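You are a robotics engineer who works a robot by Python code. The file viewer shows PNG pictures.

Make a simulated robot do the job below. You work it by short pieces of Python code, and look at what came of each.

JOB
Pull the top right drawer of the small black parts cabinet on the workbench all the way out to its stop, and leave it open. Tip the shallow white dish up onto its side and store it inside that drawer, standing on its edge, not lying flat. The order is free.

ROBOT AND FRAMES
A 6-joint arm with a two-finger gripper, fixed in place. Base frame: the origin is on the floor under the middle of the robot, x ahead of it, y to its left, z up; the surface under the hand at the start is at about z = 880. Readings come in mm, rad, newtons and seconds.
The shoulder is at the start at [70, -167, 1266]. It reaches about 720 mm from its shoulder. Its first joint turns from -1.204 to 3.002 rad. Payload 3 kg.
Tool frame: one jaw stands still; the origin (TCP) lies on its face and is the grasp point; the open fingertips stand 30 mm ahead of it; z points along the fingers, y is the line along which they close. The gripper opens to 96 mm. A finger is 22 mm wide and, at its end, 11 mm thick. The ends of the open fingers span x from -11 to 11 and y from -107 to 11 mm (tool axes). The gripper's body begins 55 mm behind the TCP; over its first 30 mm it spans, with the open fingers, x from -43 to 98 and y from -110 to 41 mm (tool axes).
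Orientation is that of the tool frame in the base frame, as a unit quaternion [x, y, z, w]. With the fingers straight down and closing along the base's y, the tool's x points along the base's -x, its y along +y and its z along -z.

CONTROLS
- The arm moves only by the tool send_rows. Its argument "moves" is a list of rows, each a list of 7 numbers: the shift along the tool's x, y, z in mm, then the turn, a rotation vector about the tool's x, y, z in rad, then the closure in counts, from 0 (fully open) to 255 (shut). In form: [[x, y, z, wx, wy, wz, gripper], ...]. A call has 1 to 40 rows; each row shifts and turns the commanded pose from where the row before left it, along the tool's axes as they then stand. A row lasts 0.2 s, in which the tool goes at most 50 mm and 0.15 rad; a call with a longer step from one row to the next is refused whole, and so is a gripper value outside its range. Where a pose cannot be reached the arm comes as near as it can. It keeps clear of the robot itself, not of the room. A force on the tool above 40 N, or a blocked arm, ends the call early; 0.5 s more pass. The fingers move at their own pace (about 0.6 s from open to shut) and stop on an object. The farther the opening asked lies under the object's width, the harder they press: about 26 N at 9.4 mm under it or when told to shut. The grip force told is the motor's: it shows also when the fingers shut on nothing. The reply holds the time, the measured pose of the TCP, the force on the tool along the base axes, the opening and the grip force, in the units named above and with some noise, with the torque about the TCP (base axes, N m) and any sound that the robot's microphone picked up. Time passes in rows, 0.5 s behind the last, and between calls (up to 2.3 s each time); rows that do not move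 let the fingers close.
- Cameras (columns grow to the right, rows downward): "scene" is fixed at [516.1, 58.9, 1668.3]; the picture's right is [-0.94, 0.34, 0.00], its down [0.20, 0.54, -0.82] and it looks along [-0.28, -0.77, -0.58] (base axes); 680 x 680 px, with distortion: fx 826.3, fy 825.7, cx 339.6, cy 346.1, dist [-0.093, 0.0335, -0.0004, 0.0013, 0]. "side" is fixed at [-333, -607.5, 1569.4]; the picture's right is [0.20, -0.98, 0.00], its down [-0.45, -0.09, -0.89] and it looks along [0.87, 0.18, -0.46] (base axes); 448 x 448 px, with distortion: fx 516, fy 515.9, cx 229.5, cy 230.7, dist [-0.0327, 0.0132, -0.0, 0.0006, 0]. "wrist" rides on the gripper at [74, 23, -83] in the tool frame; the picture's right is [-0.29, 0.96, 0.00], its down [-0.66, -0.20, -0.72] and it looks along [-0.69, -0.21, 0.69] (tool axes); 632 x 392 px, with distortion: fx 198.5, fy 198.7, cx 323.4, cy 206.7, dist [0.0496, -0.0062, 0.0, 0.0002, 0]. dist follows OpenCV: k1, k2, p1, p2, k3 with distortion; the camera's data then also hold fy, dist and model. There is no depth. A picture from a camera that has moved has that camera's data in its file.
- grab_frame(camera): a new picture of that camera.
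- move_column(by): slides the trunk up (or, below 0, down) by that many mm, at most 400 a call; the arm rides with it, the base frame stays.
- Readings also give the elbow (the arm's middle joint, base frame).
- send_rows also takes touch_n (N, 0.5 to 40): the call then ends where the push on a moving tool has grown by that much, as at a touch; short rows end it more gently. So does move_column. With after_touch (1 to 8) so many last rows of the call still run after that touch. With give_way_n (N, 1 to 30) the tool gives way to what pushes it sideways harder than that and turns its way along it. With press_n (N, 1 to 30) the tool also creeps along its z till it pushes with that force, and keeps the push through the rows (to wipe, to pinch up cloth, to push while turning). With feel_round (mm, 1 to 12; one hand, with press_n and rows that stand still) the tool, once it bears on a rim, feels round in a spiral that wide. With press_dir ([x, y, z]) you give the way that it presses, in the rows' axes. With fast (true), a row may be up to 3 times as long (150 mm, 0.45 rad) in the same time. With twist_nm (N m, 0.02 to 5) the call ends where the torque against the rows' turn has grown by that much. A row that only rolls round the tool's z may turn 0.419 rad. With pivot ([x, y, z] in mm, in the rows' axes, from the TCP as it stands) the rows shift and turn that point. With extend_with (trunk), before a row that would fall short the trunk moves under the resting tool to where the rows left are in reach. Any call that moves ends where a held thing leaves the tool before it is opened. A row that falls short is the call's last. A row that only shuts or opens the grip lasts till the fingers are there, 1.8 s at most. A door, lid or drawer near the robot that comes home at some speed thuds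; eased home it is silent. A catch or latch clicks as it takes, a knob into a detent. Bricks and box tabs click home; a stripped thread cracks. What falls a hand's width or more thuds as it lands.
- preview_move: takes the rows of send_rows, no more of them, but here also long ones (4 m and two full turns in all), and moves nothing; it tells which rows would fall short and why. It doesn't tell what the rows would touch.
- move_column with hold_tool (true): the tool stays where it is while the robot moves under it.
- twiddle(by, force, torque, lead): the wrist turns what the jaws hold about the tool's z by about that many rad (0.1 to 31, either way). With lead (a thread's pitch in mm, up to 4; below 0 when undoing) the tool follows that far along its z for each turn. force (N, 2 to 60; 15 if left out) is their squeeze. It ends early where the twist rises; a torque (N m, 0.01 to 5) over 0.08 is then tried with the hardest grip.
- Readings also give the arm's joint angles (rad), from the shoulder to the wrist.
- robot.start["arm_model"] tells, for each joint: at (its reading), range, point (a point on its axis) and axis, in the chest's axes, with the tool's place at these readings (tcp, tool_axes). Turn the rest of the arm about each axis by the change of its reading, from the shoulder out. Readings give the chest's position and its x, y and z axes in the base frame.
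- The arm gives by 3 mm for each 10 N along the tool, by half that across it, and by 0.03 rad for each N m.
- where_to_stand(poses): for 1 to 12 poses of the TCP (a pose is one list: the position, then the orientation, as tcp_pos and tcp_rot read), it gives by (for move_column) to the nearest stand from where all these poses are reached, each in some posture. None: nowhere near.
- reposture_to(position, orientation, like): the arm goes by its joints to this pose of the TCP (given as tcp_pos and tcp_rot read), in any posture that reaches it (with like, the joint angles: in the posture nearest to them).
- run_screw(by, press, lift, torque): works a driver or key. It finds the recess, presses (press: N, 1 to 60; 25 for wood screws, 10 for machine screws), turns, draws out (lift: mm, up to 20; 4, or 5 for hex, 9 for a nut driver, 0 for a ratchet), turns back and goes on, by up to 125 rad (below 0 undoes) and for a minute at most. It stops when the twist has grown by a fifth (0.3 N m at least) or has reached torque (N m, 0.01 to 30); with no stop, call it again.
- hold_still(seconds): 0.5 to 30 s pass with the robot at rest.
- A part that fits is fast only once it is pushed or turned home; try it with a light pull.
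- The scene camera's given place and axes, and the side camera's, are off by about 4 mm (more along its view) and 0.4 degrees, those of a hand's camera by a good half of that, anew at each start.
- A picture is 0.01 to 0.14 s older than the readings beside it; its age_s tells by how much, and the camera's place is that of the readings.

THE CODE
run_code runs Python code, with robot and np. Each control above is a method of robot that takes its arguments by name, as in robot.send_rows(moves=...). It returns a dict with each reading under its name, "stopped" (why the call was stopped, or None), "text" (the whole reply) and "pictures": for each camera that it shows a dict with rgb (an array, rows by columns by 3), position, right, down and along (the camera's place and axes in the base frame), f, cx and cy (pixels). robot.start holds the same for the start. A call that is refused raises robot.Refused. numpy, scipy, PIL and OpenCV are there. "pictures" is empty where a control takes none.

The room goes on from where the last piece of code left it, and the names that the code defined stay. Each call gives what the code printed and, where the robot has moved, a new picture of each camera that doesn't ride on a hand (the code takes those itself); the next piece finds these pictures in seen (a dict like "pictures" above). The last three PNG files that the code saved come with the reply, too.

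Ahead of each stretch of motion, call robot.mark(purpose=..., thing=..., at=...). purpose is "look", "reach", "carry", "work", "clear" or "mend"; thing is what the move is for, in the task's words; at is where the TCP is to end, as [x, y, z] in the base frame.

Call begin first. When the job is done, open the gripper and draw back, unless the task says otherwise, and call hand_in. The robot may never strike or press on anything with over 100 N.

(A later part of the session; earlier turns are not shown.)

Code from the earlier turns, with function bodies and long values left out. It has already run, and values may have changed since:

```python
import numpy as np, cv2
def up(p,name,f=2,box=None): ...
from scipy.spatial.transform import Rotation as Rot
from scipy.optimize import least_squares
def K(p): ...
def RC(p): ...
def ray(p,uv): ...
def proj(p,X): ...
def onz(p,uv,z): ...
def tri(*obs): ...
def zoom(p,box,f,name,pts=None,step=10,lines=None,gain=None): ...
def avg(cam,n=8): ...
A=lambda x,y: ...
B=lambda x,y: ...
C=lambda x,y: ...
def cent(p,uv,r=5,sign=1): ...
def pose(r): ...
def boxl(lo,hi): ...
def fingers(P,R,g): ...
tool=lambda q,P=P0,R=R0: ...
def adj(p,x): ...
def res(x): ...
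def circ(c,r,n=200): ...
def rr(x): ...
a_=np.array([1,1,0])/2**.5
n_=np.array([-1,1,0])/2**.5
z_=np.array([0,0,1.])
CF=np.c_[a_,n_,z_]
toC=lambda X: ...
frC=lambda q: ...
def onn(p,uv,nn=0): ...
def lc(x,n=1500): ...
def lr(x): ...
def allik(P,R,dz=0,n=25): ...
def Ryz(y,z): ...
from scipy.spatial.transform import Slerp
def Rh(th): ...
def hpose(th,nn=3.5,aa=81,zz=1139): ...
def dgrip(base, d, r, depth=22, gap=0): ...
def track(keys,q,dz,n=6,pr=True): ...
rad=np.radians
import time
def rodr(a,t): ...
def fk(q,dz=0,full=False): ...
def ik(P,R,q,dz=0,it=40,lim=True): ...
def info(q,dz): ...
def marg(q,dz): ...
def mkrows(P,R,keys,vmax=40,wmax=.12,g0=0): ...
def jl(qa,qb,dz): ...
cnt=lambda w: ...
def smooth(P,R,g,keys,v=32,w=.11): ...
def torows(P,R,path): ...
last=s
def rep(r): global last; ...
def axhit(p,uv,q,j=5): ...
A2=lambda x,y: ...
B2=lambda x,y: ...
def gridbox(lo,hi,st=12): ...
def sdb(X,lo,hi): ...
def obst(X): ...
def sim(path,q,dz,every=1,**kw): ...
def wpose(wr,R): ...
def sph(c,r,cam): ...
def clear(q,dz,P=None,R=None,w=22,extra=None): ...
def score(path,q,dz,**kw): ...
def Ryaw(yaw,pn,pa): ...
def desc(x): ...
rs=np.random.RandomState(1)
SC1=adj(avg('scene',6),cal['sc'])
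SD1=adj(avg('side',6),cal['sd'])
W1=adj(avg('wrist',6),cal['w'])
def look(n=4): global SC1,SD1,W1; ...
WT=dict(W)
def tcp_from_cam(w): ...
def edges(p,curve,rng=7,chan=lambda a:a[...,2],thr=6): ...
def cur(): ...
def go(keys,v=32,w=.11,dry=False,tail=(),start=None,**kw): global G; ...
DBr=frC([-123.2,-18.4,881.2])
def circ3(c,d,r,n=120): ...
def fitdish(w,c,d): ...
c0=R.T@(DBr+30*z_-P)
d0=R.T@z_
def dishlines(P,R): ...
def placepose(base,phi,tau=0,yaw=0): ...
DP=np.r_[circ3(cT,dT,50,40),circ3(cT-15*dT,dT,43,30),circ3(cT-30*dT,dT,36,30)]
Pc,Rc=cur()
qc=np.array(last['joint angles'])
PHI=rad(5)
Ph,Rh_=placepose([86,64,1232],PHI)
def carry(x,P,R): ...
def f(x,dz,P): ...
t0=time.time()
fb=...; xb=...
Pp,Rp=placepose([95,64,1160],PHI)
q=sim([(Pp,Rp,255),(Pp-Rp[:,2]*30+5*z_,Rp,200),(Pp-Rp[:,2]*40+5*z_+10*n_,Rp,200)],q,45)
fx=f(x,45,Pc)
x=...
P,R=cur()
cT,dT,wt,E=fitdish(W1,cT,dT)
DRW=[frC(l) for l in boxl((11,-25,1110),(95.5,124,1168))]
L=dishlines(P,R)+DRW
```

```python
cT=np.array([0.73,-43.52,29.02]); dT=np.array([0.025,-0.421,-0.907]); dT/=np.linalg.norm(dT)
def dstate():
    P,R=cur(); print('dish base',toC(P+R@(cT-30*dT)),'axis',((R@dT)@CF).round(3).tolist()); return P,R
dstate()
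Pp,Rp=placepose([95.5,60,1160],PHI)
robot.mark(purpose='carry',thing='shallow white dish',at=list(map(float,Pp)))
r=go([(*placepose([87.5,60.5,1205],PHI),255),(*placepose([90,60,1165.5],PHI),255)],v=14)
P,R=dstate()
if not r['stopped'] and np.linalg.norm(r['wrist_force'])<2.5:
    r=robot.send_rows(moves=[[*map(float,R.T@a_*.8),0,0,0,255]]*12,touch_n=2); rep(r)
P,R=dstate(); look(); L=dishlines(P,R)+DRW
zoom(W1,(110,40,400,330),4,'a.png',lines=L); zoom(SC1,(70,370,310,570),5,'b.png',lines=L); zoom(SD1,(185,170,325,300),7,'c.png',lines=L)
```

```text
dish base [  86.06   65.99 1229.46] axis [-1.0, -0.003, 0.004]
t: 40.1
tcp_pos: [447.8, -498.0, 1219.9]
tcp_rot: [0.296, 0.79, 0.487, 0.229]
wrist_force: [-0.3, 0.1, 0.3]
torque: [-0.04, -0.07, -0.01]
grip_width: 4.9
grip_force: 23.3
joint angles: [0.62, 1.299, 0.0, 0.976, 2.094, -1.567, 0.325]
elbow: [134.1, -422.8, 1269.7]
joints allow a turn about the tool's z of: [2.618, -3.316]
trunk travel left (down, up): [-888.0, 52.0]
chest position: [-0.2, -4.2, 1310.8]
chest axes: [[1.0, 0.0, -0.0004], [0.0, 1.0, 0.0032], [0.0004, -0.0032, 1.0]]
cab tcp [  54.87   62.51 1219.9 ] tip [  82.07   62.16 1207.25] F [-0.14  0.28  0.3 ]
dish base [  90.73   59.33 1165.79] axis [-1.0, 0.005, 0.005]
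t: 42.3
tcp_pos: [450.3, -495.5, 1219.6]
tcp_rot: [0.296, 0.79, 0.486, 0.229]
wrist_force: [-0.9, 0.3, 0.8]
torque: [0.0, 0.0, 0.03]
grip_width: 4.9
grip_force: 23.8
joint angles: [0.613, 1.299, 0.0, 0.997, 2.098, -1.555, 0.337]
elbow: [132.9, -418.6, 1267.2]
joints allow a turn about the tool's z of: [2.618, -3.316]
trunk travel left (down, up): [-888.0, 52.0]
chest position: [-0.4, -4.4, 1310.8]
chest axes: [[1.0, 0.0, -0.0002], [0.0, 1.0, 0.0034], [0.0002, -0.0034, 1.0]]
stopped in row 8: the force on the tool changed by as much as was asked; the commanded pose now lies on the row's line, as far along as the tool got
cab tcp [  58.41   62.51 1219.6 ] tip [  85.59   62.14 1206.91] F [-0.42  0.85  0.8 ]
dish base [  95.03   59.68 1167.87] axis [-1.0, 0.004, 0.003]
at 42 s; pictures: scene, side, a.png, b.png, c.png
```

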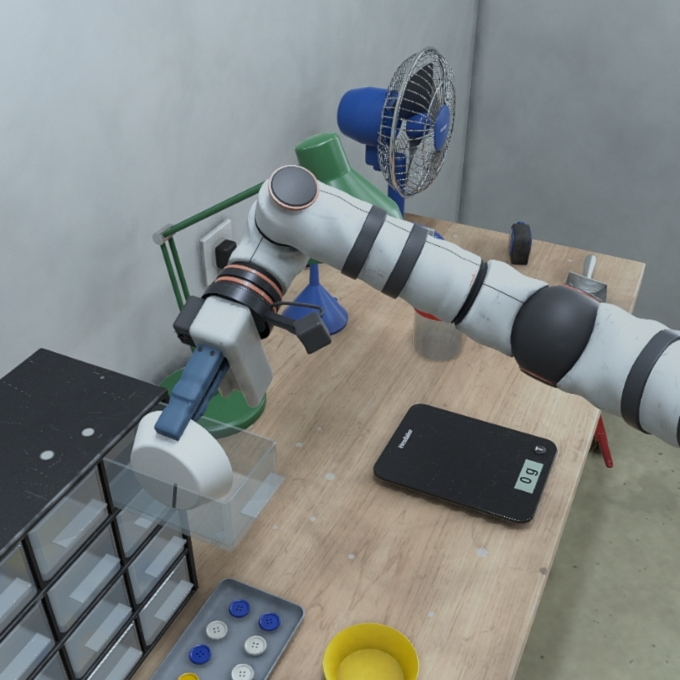

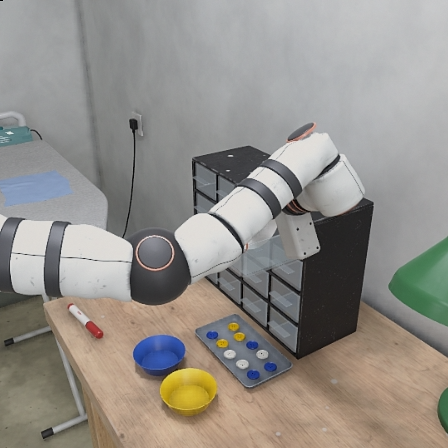

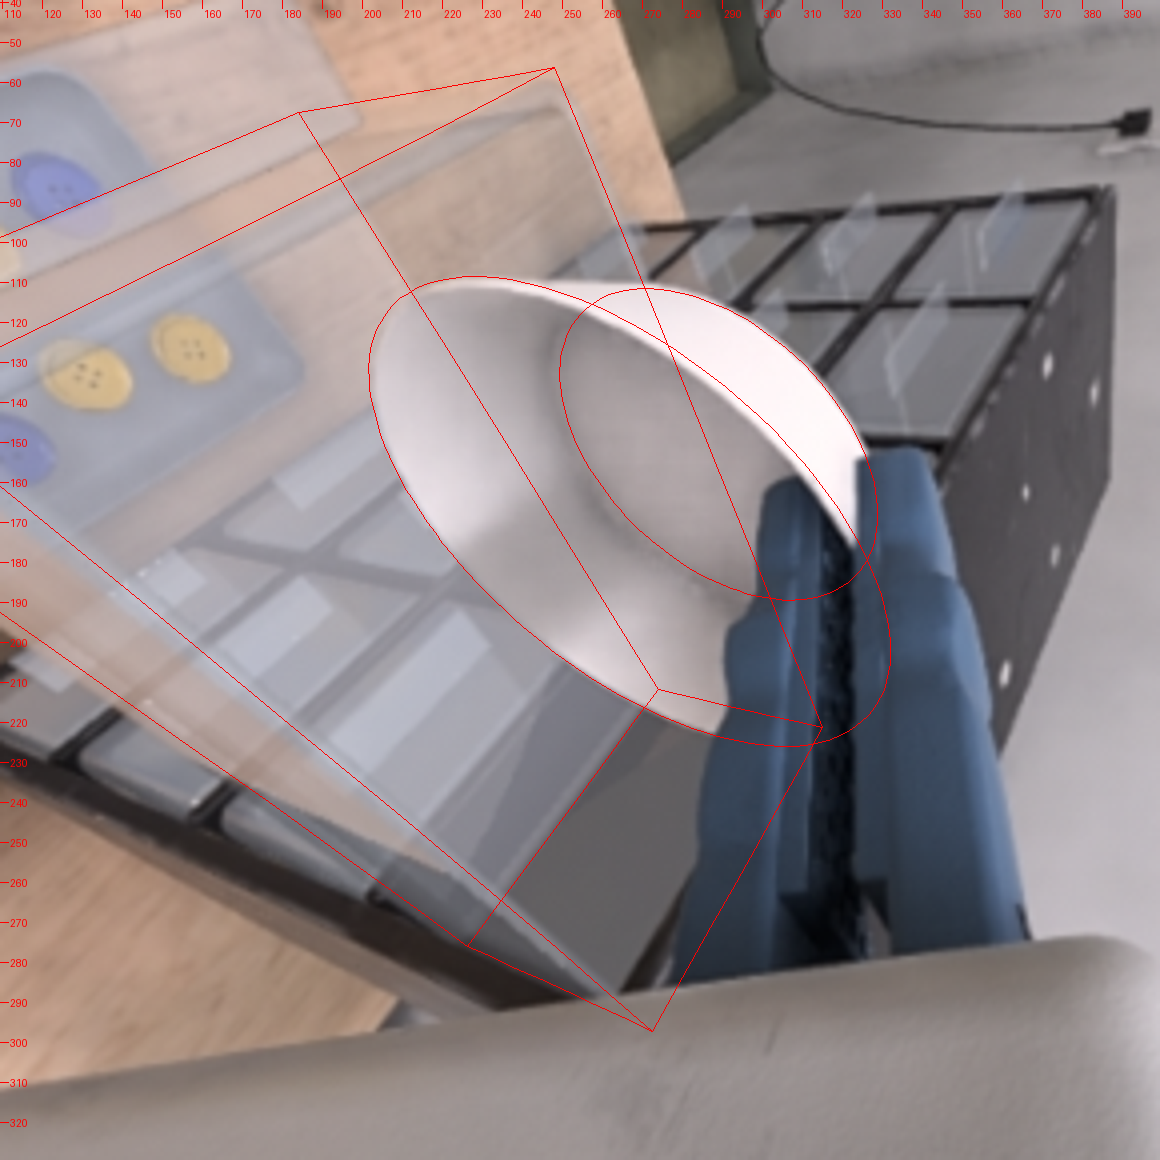

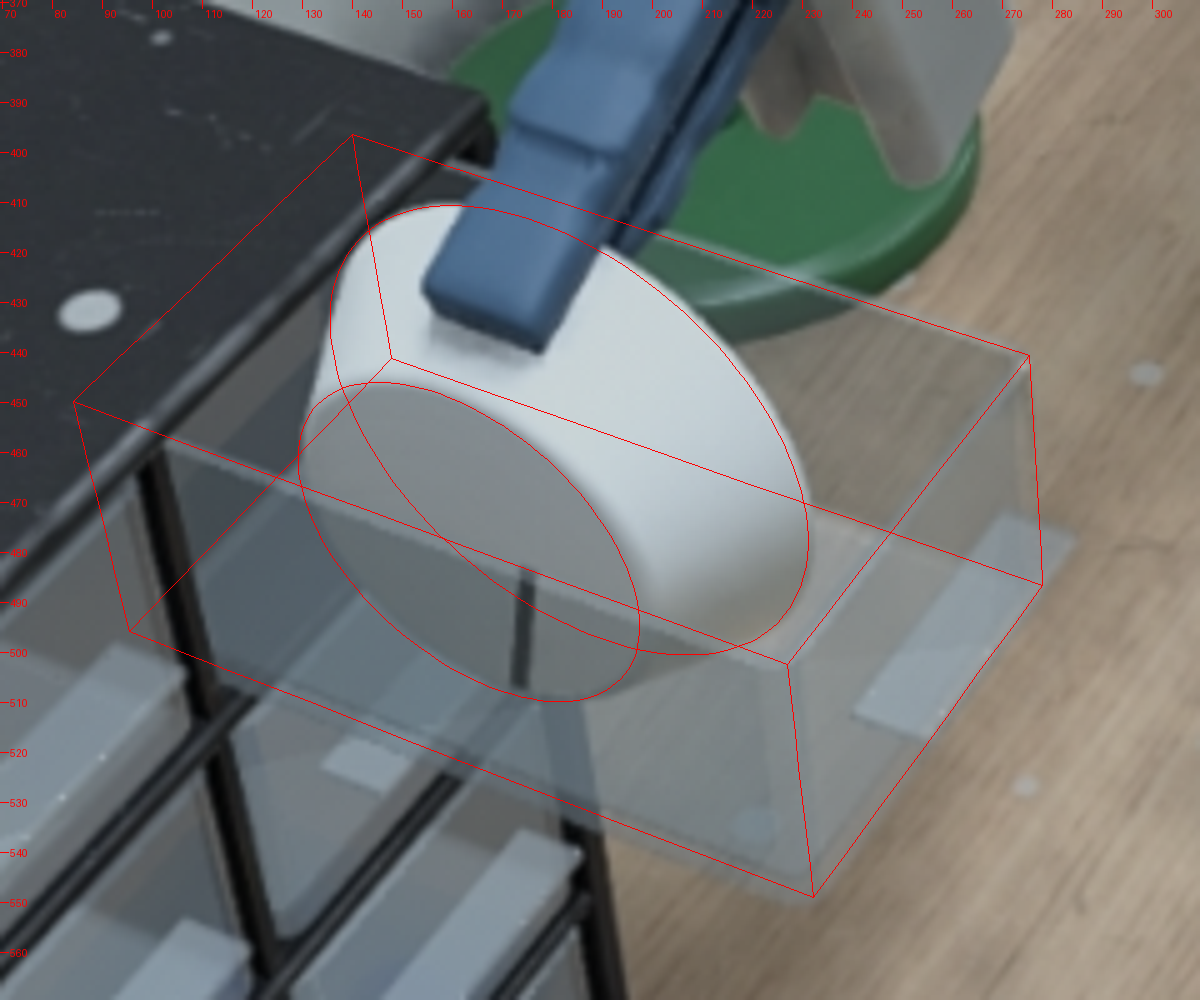

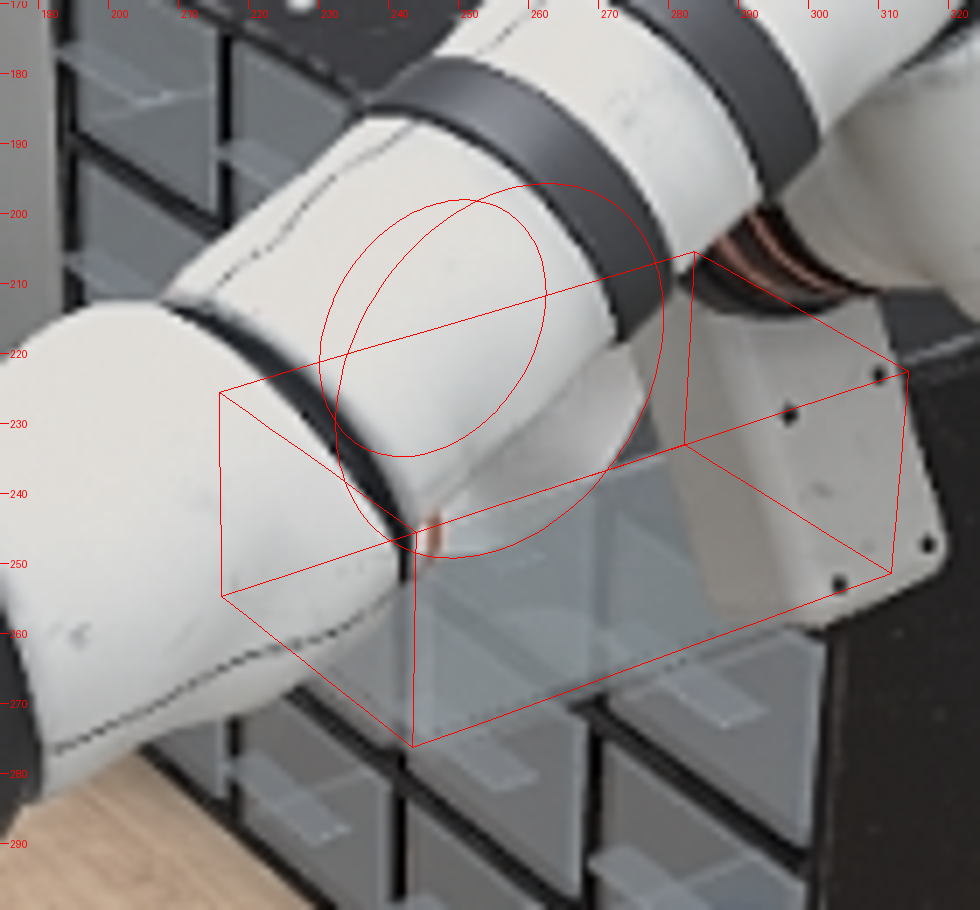

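```python
P,R=cur()
robot.mark(purpose='carry',thing='shallow white dish',at=list(map(float,P-7*z_)))
rows=[[*map(float,R.T@(-z_*1.2-a_*.3)),0,0,0,255]]+[[*map(float,R.T@(-z_*.8)),0,0,0,255]]*15
r=robot.send_rows(moves=rows,touch_n=2.5); rep(r)
P,R=dstate(); look(); L=dishlines(P,R)
zoom(W1,(110,40,400,330),4,'a.png',lines=L); zoom(SC1,(70,370,310,570),5,'b.png')
```

```text
t: 45.4
tcp_pos: [449.5, -495.1, 1211.8]
tcp_rot: [0.296, 0.79, 0.486, 0.229]
wrist_force: [-1.6, -0.4, -0.8]
torque: [-0.02, 0.01, -0.03]
grip_width: 4.9
grip_force: 24.1
joint angles: [0.592, 1.293, 0.0, 0.988, 2.107, -1.545, 0.316]
elbow: [134.6, -419.4, 1267.2]
joints allow a turn about the tool's z of: [2.618, -3.316]
trunk travel left (down, up): [-888.0, 52.0]
chest position: [-0.3, -4.4, 1310.8]
chest axes: [[1.0, 0.0, -0.0003], [0.0, 1.0, 0.0033], [0.0003, -0.0033, 1.0]]
stopped in row 13: the force on the tool changed by as much as was asked; the commanded pose now lies on the row's line, as far along as the tool got
cab tcp [  58.12   63.36 1211.8 ] tip [  85.31   62.99 1199.11] F [-1.41  0.85 -0.8 ]
dish base [  94.41   59.59 1157.68] axis [-1.0, 0.005, 0.006]
at 45 s; pictures: scene, side, a.png, b.png
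```

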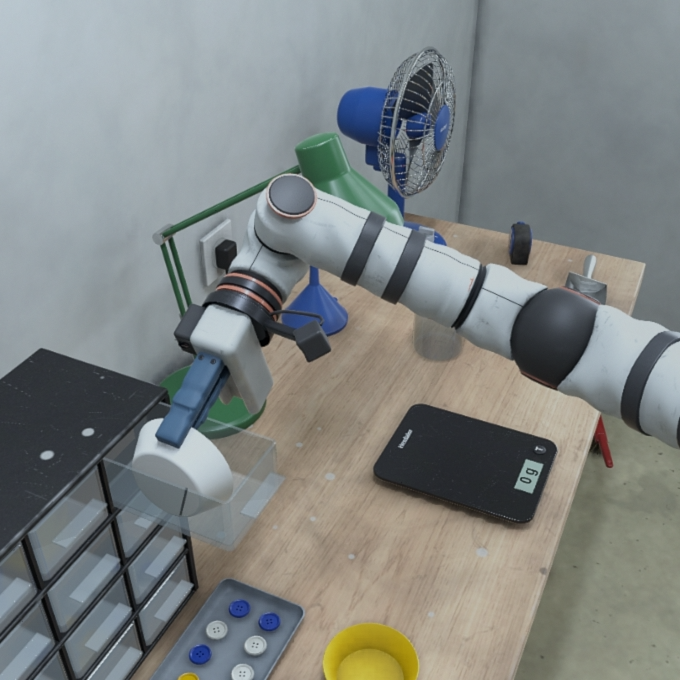

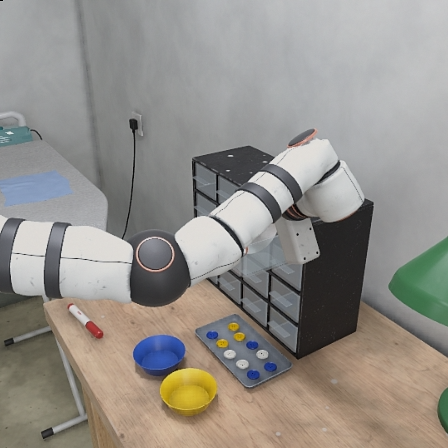

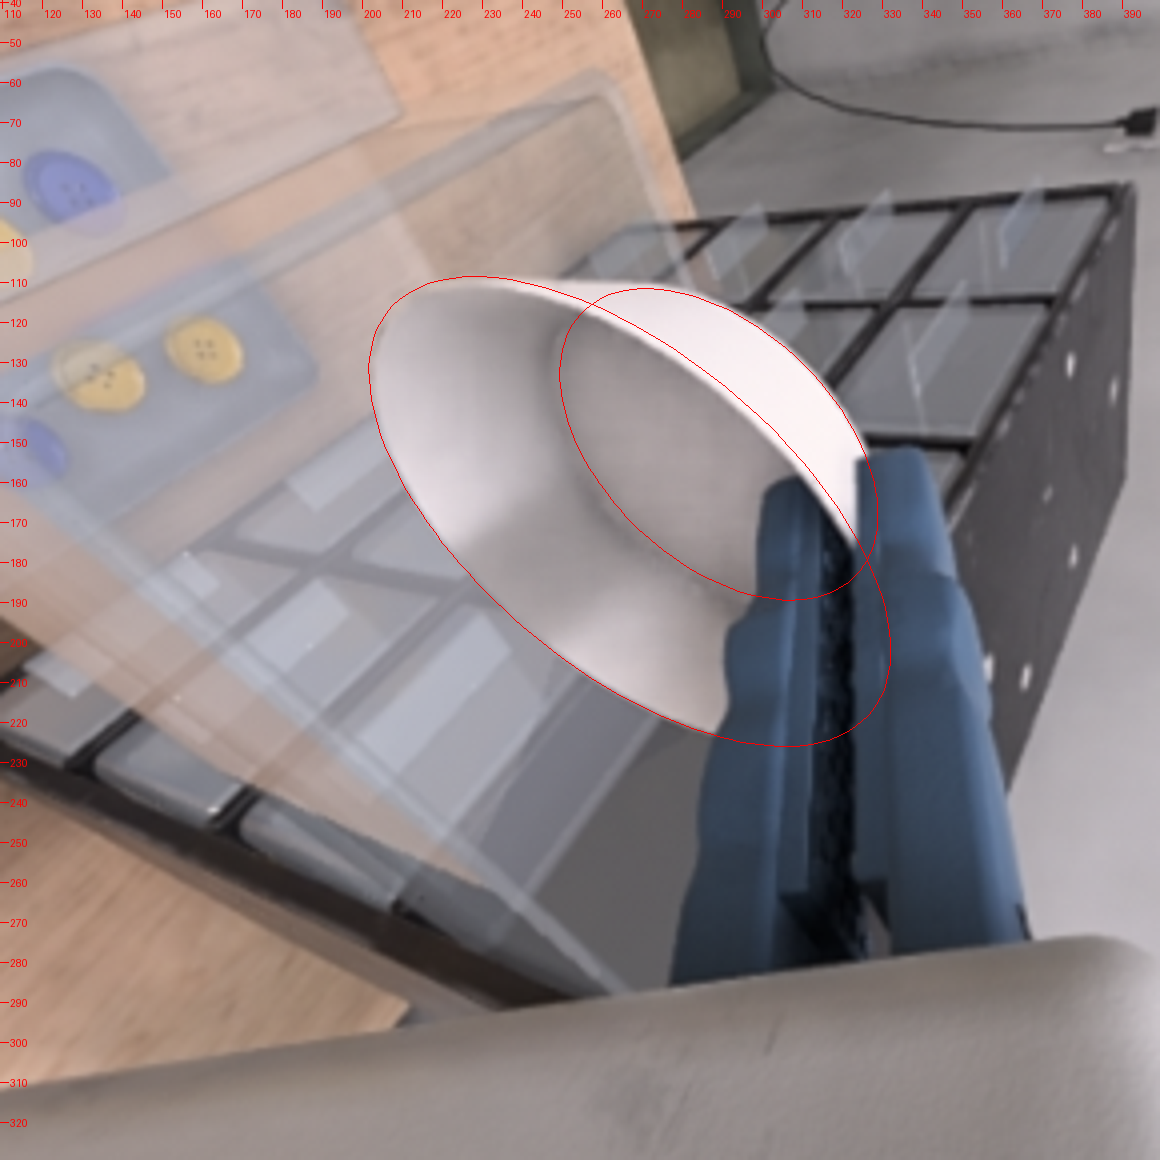

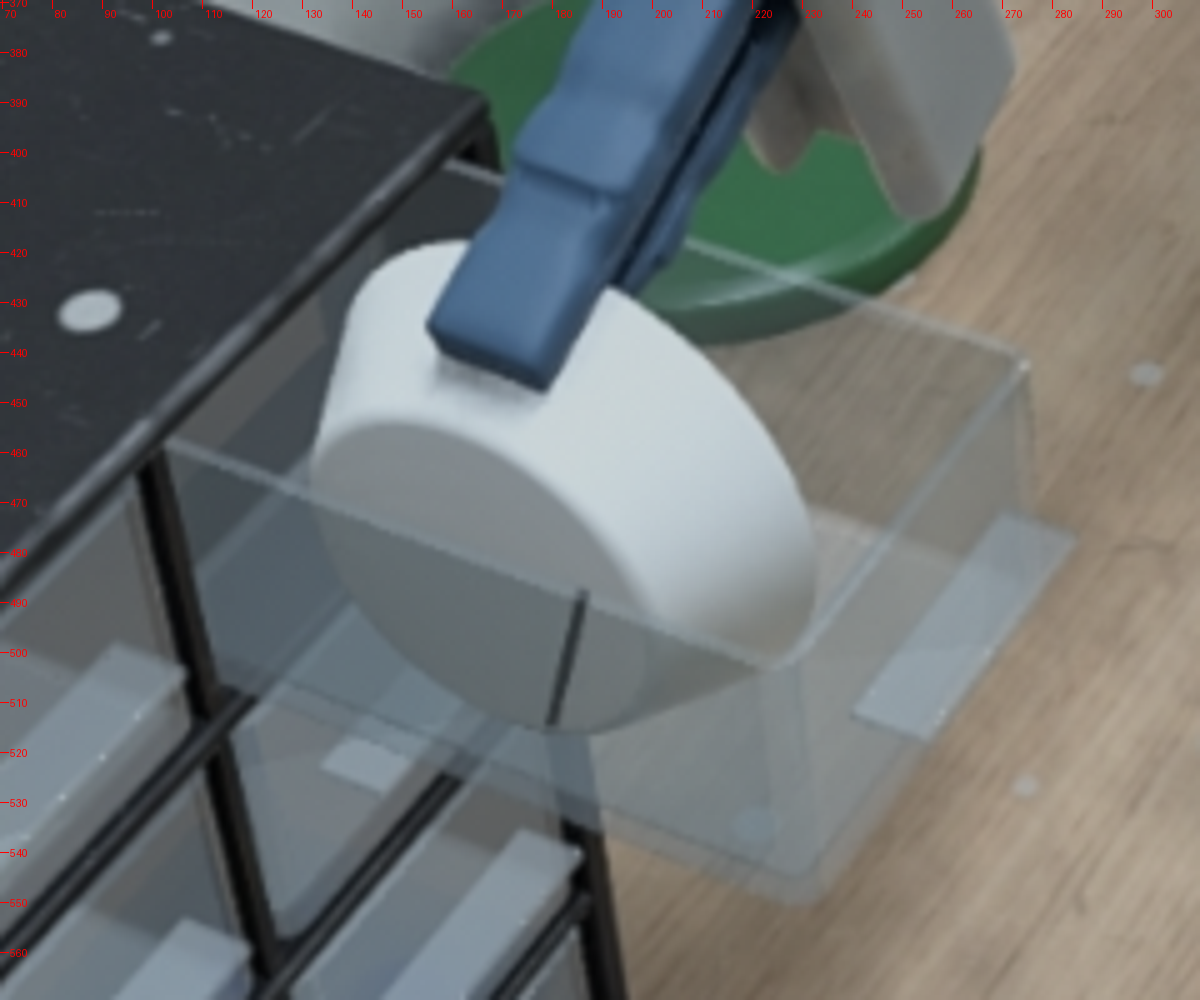

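```python
P,R=cur()
robot.mark(purpose='clear',thing='shallow white dish',at=list(map(float,P+R@[0,4,-1])))
G=cnt(19)
r=robot.send_rows(moves=[[0,0,0,0,0,0,G],[0,1.5,0,0,0,0,G],[0,2.5,-1,0,0,0,G]]); rep(r)
Pset,Rset=P,R
look(); L=dishlines(Pset,Rset)
zoom(W1,(110,40,400,330),4,'a.png',lines=L); zoom(SC1,(70,370,310,570),5,'b.png',lines=L)
```

```text
t: 47.4
tcp_pos: [450.7, -493.2, 1213.9]
tcp_rot: [0.296, 0.79, 0.487, 0.229]
wrist_force: [0.0, 0.4, 0.0]
torque: [-0.01, 0.03, 0.02]
grip_width: 18.8
grip_force: 0.0
joint angles: [0.604, 1.29, 0.0, 0.993, 2.098, -1.548, 0.326]
elbow: [133.3, -420.8, 1266.2]
joints allow a turn about the tool's z of: [2.618, -3.316]
trunk travel left (down, up): [-888.0, 52.0]
chest position: [-0.3, -4.1, 1310.8]
chest axes: [[1.0, 0.0, -0.0003], [0.0, 1.0, 0.0031], [0.0003, -0.0031, 1.0]]
cab tcp [  60.32   63.85 1213.9 ] tip [  87.52   63.51 1201.25] F [0.28 0.28 0.  ]
at 47 s; pictures: scene, side, a.png, b.png
```

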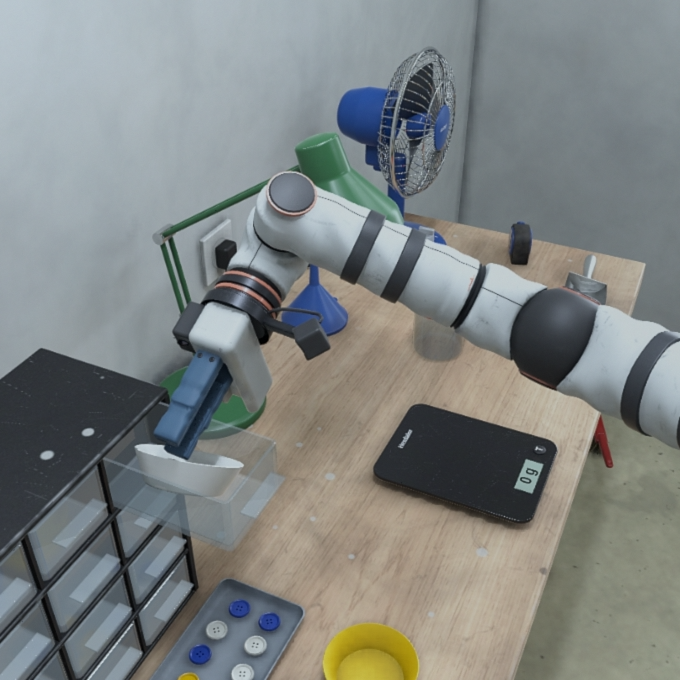

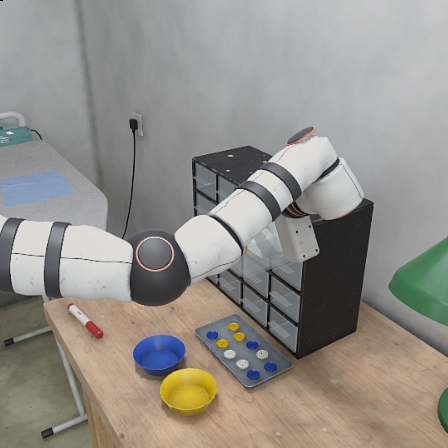

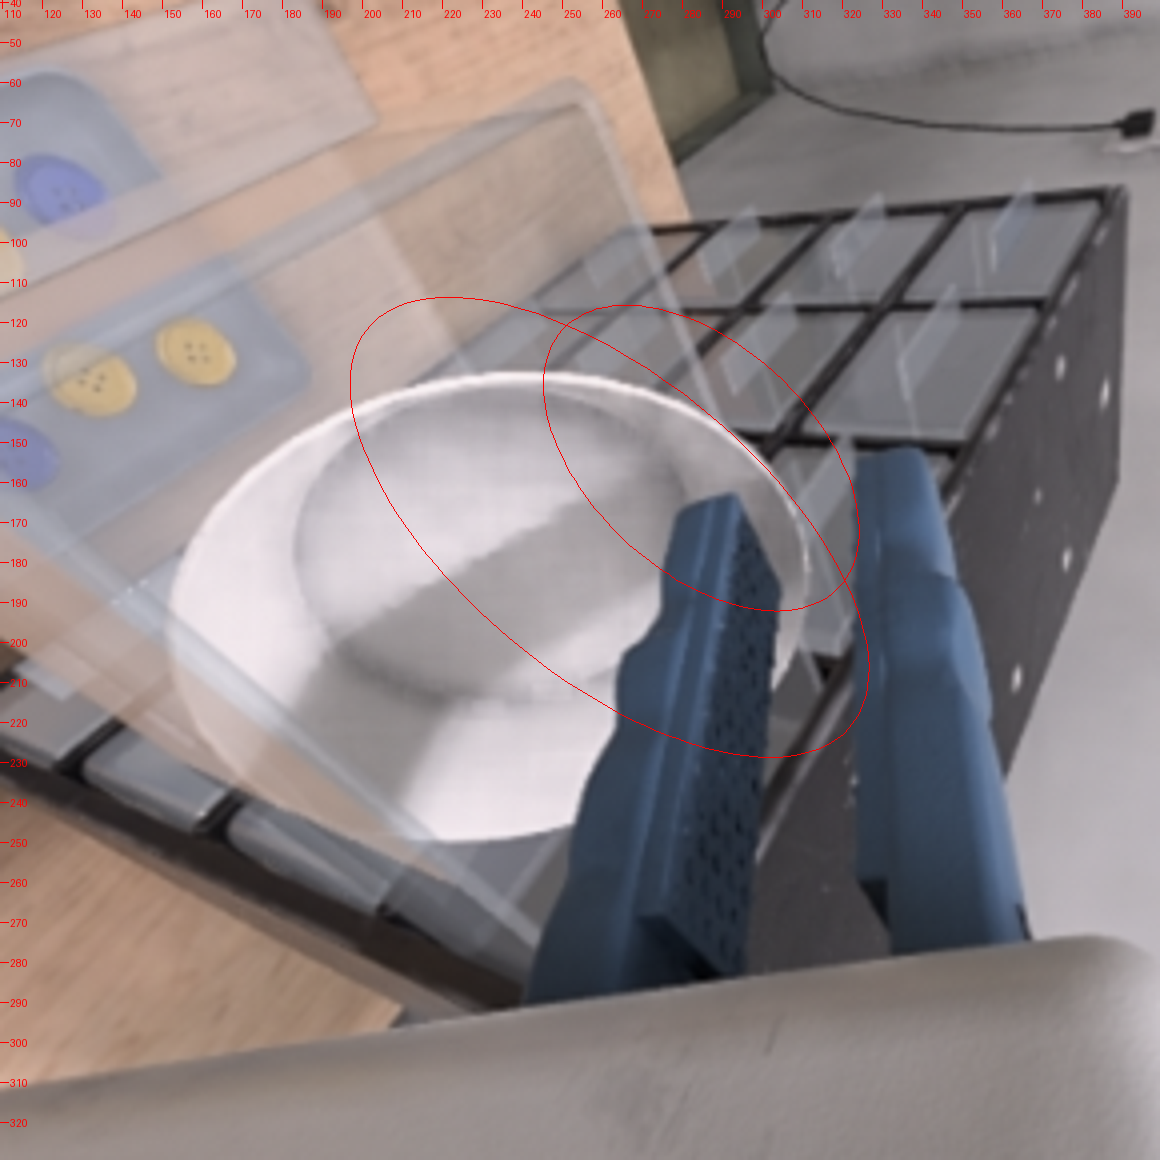

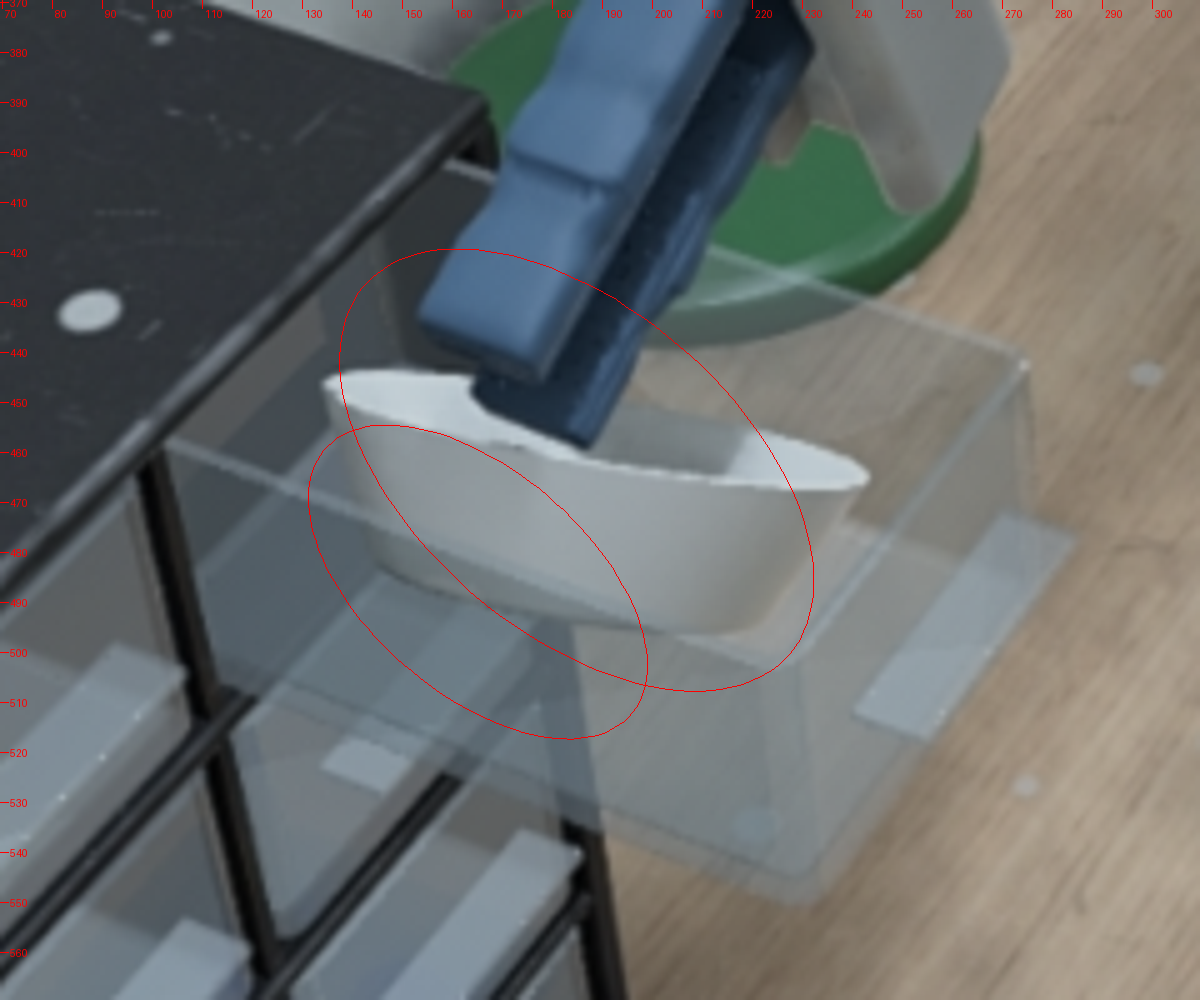

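```python
look(8)
Wz=lambda x,y:(110+x/4-.5,40+y/4-.5)
ew=[Wz(*q) for q in [(167,620),(185,560),(250,475),(340,413),(430,382),(520,371),(620,383),(700,415),(770,470),(808,550),(805,630),(575,826),(460,843),(380,835),(300,812),(220,755),(180,690)]]
es=[A(*q) for q in [(323,385),(345,372),(400,369),(868,477),(840,490),(740,485),(620,466),(450,430),(370,408),(780,432),(840,458)]]
def fitrim(sets,c,d):
    def un(x):
        dd=rodr(z_,x[4])@(-a_*np.cos(x[3])+z_*np.sin(x[3])); return frC(x[:3]),dd
    def rs_(x):
        cc,dd=un(x); o=[]
        for p,E in sets:
            uv=proj(p,circ3(cc,dd,49.8,400)); 
            for e in E:
                i=np.linalg.norm(uv[:-1]-e,axis=1).argmin(); t=uv[i+1]-uv[i-1 if i else -2]; t/=np.linalg.norm(t); o.append(t[0]*(e[1]-uv[i,1])-t[1]*(e[0]-uv[i,0]))
        return o
    f_=least_squares(rs_,np.r_[c,d],loss='soft_l1',x_scale=[1,1,1,.02,.02]); print('rim centre',f_.x[:3],'lean, yaw',np.degrees(f_.x[3:]),'res',np.std(f_.fun)); return un(f_.x)
cD,dD=fitrim([(W1,np.array(ew)),(SC1,np.array(es))],[50,60,1148],[rad(50),0])
L=[circ3(cD,dD,50),circ3(cD-30*dD,dD,36)]
for l in L: print(toC(l).min(0),toC(l).max(0))
zoom(W1,(110,40,400,330),4,'a.png',lines=L); zoom(SC1,(70,370,310,570),5,'b.png',lines=L); zoom(SD1,(215,200,315,290),10,'c.png',lines=L)
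```

```text
rim centre [  49.32   55.38 1154.3 ] lean, yaw [50.13  7.88] res 0.8935519193773928
[  10.69    5.58 1122.26] [  87.94  105.18 1186.35]
[  40.55   22.16 1108.21] [  96.17   93.87 1154.35]
at 47 s; pictures: a.png, b.png, c.png
```

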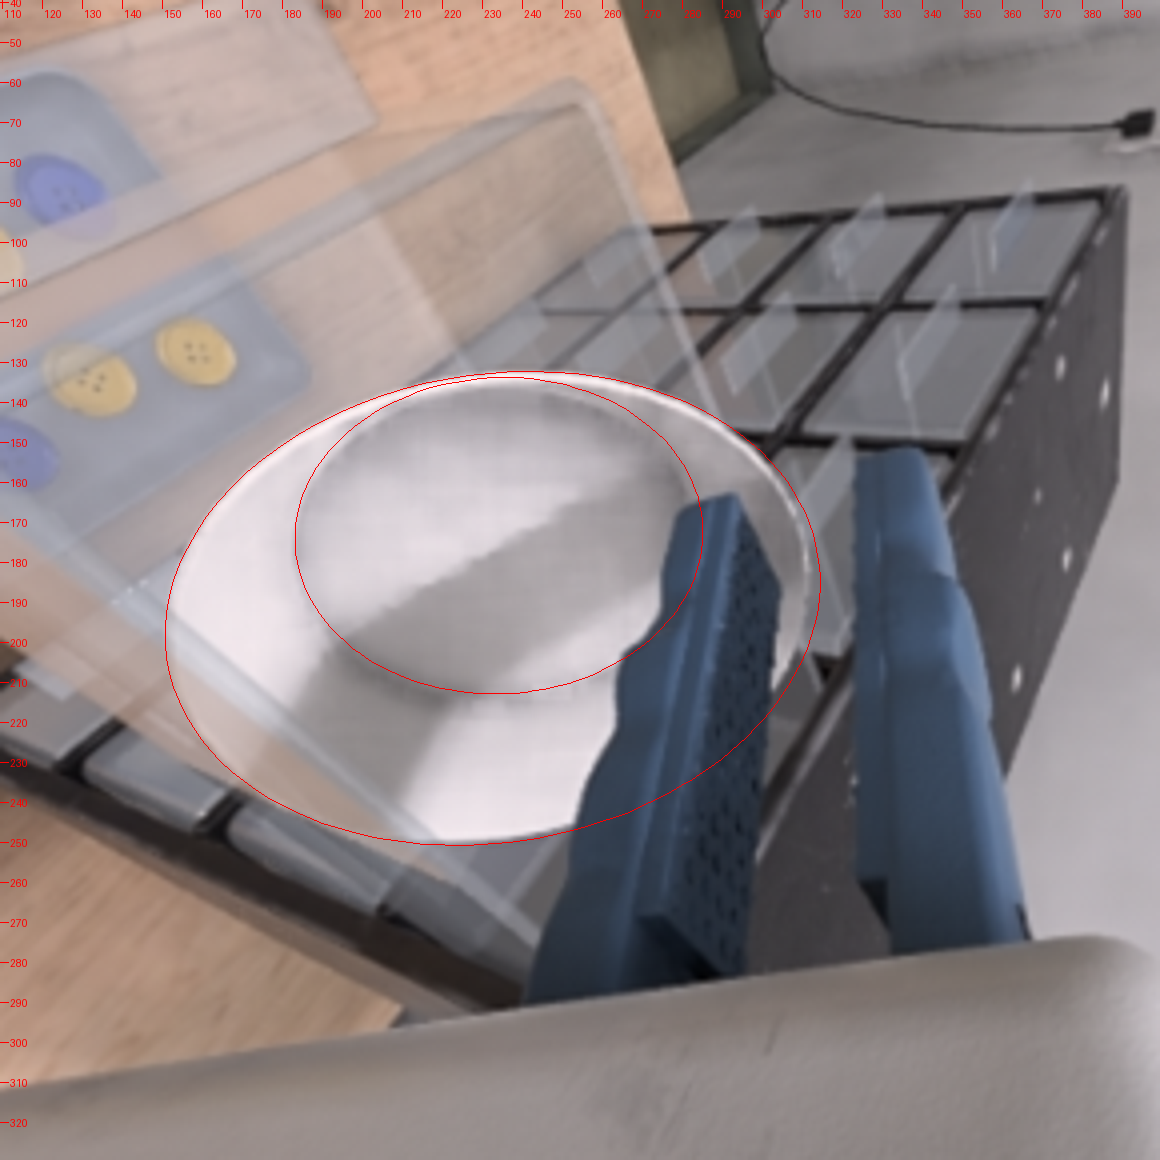

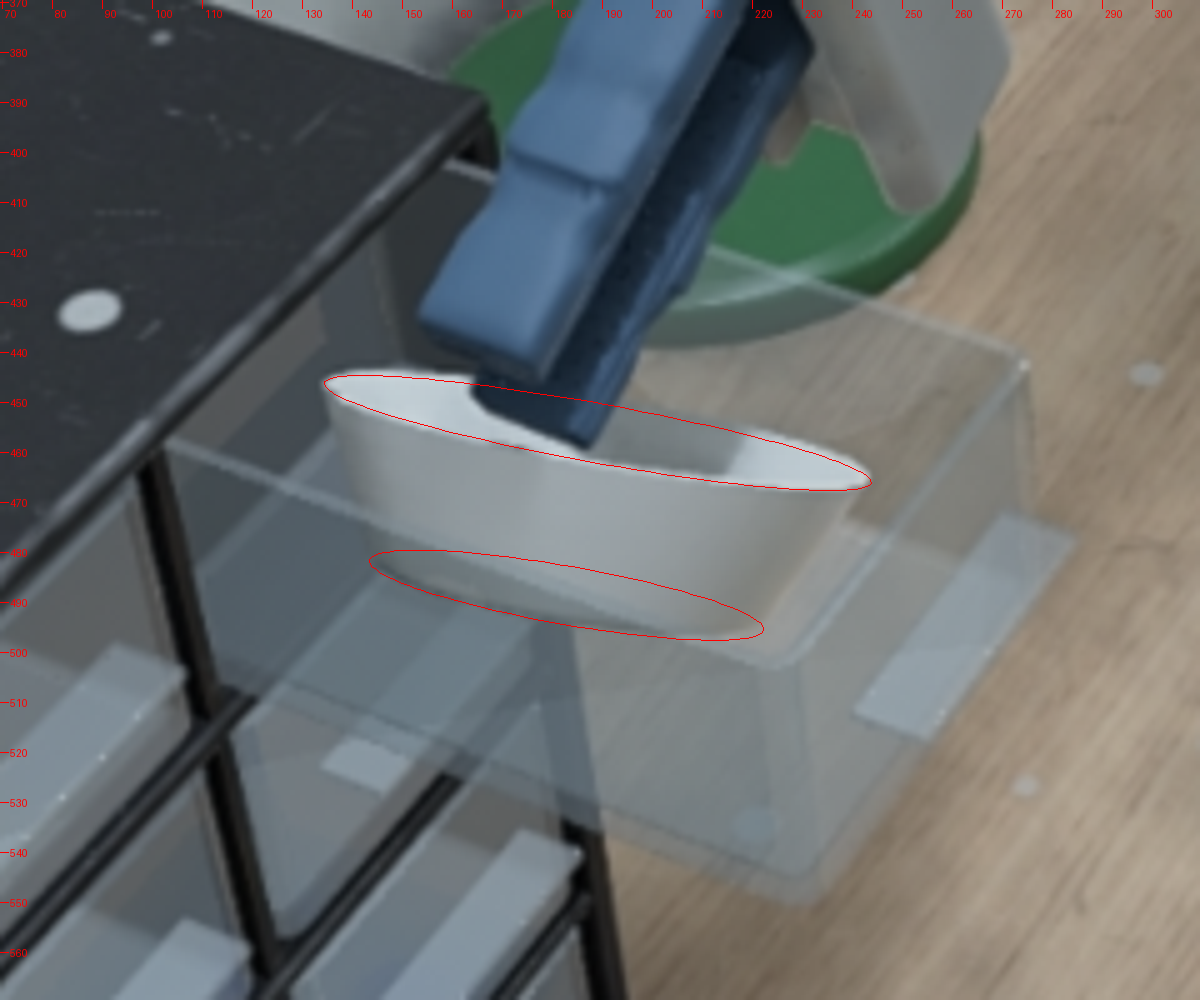

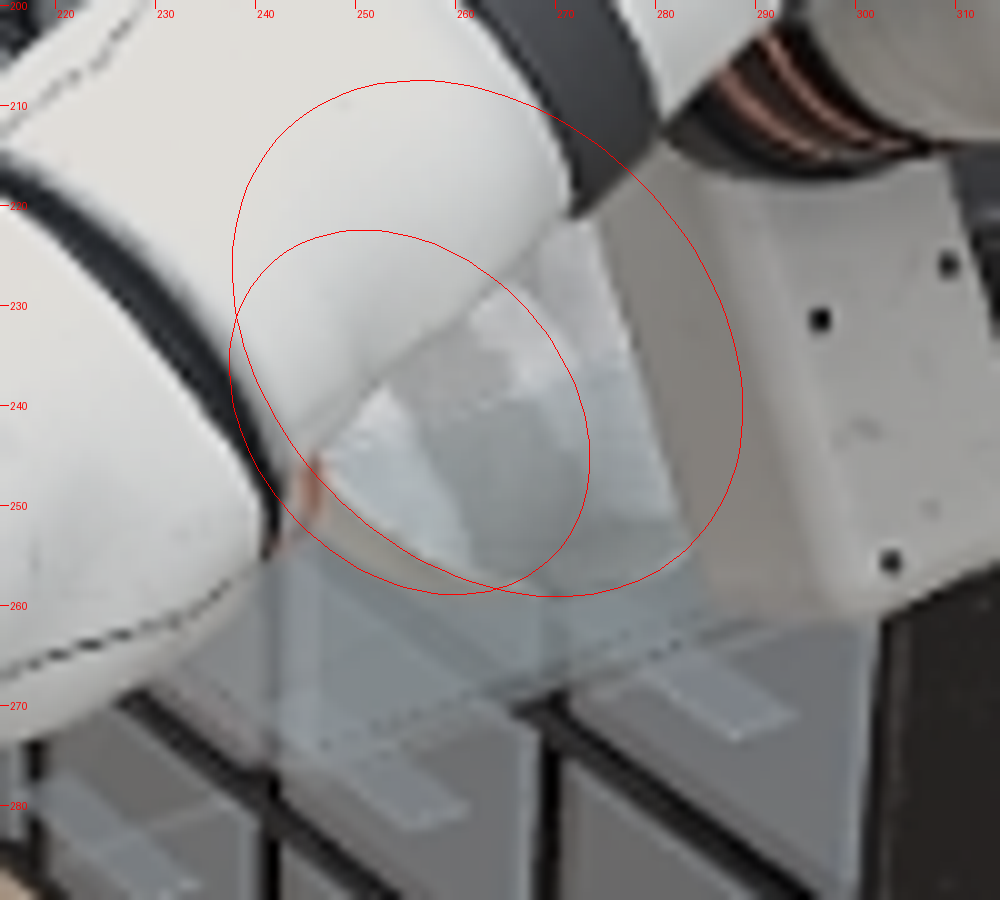

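```python
from scipy.optimize import linprog
AL,AR,ZF,ZW,NF=96.0,10.7,1108.2,1168.0,122.
tt=np.linspace(0,2*np.pi,720,endpoint=False)
prof=[(r,0) for r in (10,20,30)]+[(35.5+14.5*t,30*t) for t in np.linspace(0,1,16)]
SURF=np.concatenate([np.c_[r*np.cos(tt),r*np.sin(tt),np.full(720,h)] for r,h in prof])
def restpose(gam,tau,end):
    d=np.array([-np.cos(gam)*np.cos(tau),np.sin(gam)*np.cos(tau),np.sin(tau)])
    Rd=Ryz([0,0,1],d); X=SURF@Rd.T; t=np.zeros(3); C_=[]
    i=X[:,2].argmin(); t[2]=ZF-X[i,2]; C_.append((i,[0,0,1])); Z=X[:,2]+t[2]
    m=np.where(Z<=ZW)[0]; i=m[X[m,0].argmax()]; t[0]=AL-X[i,0]
    C_.append((i,[-1,0,0] if Z[i]<ZW-.5 else [-np.cos(tau),0,np.sin(tau)]))
    j=m[X[m,0].argmin()]; gap=X[j,0]+t[0]-AR
    if gap<.7: C_.append((j,[1,0,0]))
    if end=='back':
        m=np.where((Z>=1172.5)&(Z<=1179))[0]; i=m[X[m,1].argmin()]; t[1]=0-X[i,1]; C_.append((i,[0,1,0]))
    else:
        i=m[X[m,1].argmax()]; t[1]=NF-X[i,1]; C_.append((i,[0,-1,0]))
    return t,d,[(X[i]+t,np.array(nv,float)) for i,nv in C_],gap
def feas(C_,com,mu):
    cols=[]
    for p,nv in C_:
        u=np.cross(nv,[.3,.5,.8]);u/=np.linalg.norm(u);v=np.cross(nv,u)
        for a in np.linspace(0,2*np.pi,16,endpoint=False):
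            f=nv+mu*(np.cos(a)*u+np.sin(a)*v); cols.append(np.r_[f,np.cross(p-com,f)/50])
    return linprog(np.ones(len(cols)),A_eq=np.array(cols).T,b_eq=[0,0,1,0,0,0],bounds=(0,3)).status==0
def minmu(C_,com):
    lo,hi=0,.8
    if not feas(C_,com,hi): return 9.99
    for k in range(7):
        m=(lo+hi)/2
        if feas(C_,com,m): hi=m
        else: lo=m
    return hi
taus=(-20,-17,-14,-10,-5,0,10,20)
for h in (11,9):
  for end in ('back','front'):
    print('h',h,end,taus)
    for gam in ((10,15,20,25,30,35,40,45,48,50) if end=='back' else (-45,-30,30,45,48,50)):
        o=[]
        for tau in taus:
            t,d,C_,gap=restpose(rad(gam),rad(tau),end); o.append(-1 if gap<-.7 else minmu(C_,t+h*d))
        print(gam,np.array(o))
```

```text
h 11 back (-20, -17, -14, -10, -5, 0, 10, 20)
10 [0.21 0.24 0.29 0.35 0.41 0.41 0.42 0.49]
15 [0.2  0.23 0.26 0.29 0.32 0.34 0.41 0.49]
20 [0.24 0.2  0.19 0.22 0.28 0.33 0.43 0.47]
25 [0.3  0.33 0.34 0.37 0.26 0.33 0.44 0.54]
30 [0.23 0.25 0.26 0.28 0.29 0.33 0.44 0.55]
35 [0.16 0.17 0.18 0.19 0.26 0.32 0.43 0.57]
40 [0.08 0.09 0.12 0.18 0.25 0.32 0.43 0.55]
45 [0.02 0.07 0.12 0.18 0.25 0.32 0.43 0.54]
48 [0.02 0.07 0.12 0.18 0.25 0.32 0.43 0.35]
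50 [-1.    0.07  0.11  0.17  0.22  0.26  0.33 -1.  ]
h 11 front (-20, -17, -14, -10, -5, 0, 10, 20)
-45 [0.02 0.08 0.13 0.2  0.28 0.35 0.47 0.58]
-30 [0.23 0.24 0.25 0.26 0.29 0.36 0.49 0.58]
30 [0.78 0.78 0.76 0.72 0.67 0.63 0.59 0.59]
45 [0.69 0.69 0.69 0.69 0.68 0.67 0.65 0.67]
48 [0.34 0.36 0.7  0.7  0.69 0.69 0.67 0.31]
50 [-1.    0.33  0.35  0.37  0.37  0.35  0.31 -1.  ]
h 9 back (-20, -17, -14, -10, -5, 0, 10, 20)
10 [0.21 0.24 0.29 0.35 0.41 0.41 0.44 0.53]
15 [0.2  0.23 0.26 0.29 0.33 0.36 0.45 0.52]
20 [0.24 0.2  0.19 0.25 0.31 0.36 0.46 0.51]
25 [0.3  0.33 0.34 0.37 0.3  0.36 0.46 0.57]
30 [0.23 0.25 0.26 0.28 0.31 0.36 0.47 0.58]
35 [0.16 0.17 0.18 0.22 0.29 0.35 0.46 0.59]
40 [0.08 0.11 0.16 0.21 0.29 0.35 0.46 0.59]
45 [0.05 0.11 0.15 0.21 0.29 0.35 0.46 0.57]
48 [0.05 0.1  0.15 0.21 0.29 0.35 0.47 0.36]
50 [-1.    0.1   0.14  0.19  0.24  0.28  0.35 -1.  ]
h 9 front (-20, -17, -14, -10, -5, 0, 10, 20)
-45 [0.06 0.12 0.17 0.24 0.32 0.39 0.51 0.62]
-30 [0.23 0.24 0.25 0.26 0.33 0.4  0.53 0.62]
30 [0.79 0.79 0.77 0.73 0.68 0.64 0.6  0.6 ]
45 [0.69 0.69 0.69 0.69 0.68 0.67 0.65 0.68]
48 [0.34 0.37 0.7  0.7  0.69 0.69 0.67 0.31]
50 [-1.    0.33  0.35  0.38  0.37  0.35  0.31 -1.  ]
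at 47 s; pictures: none, as the robot has not moved
```

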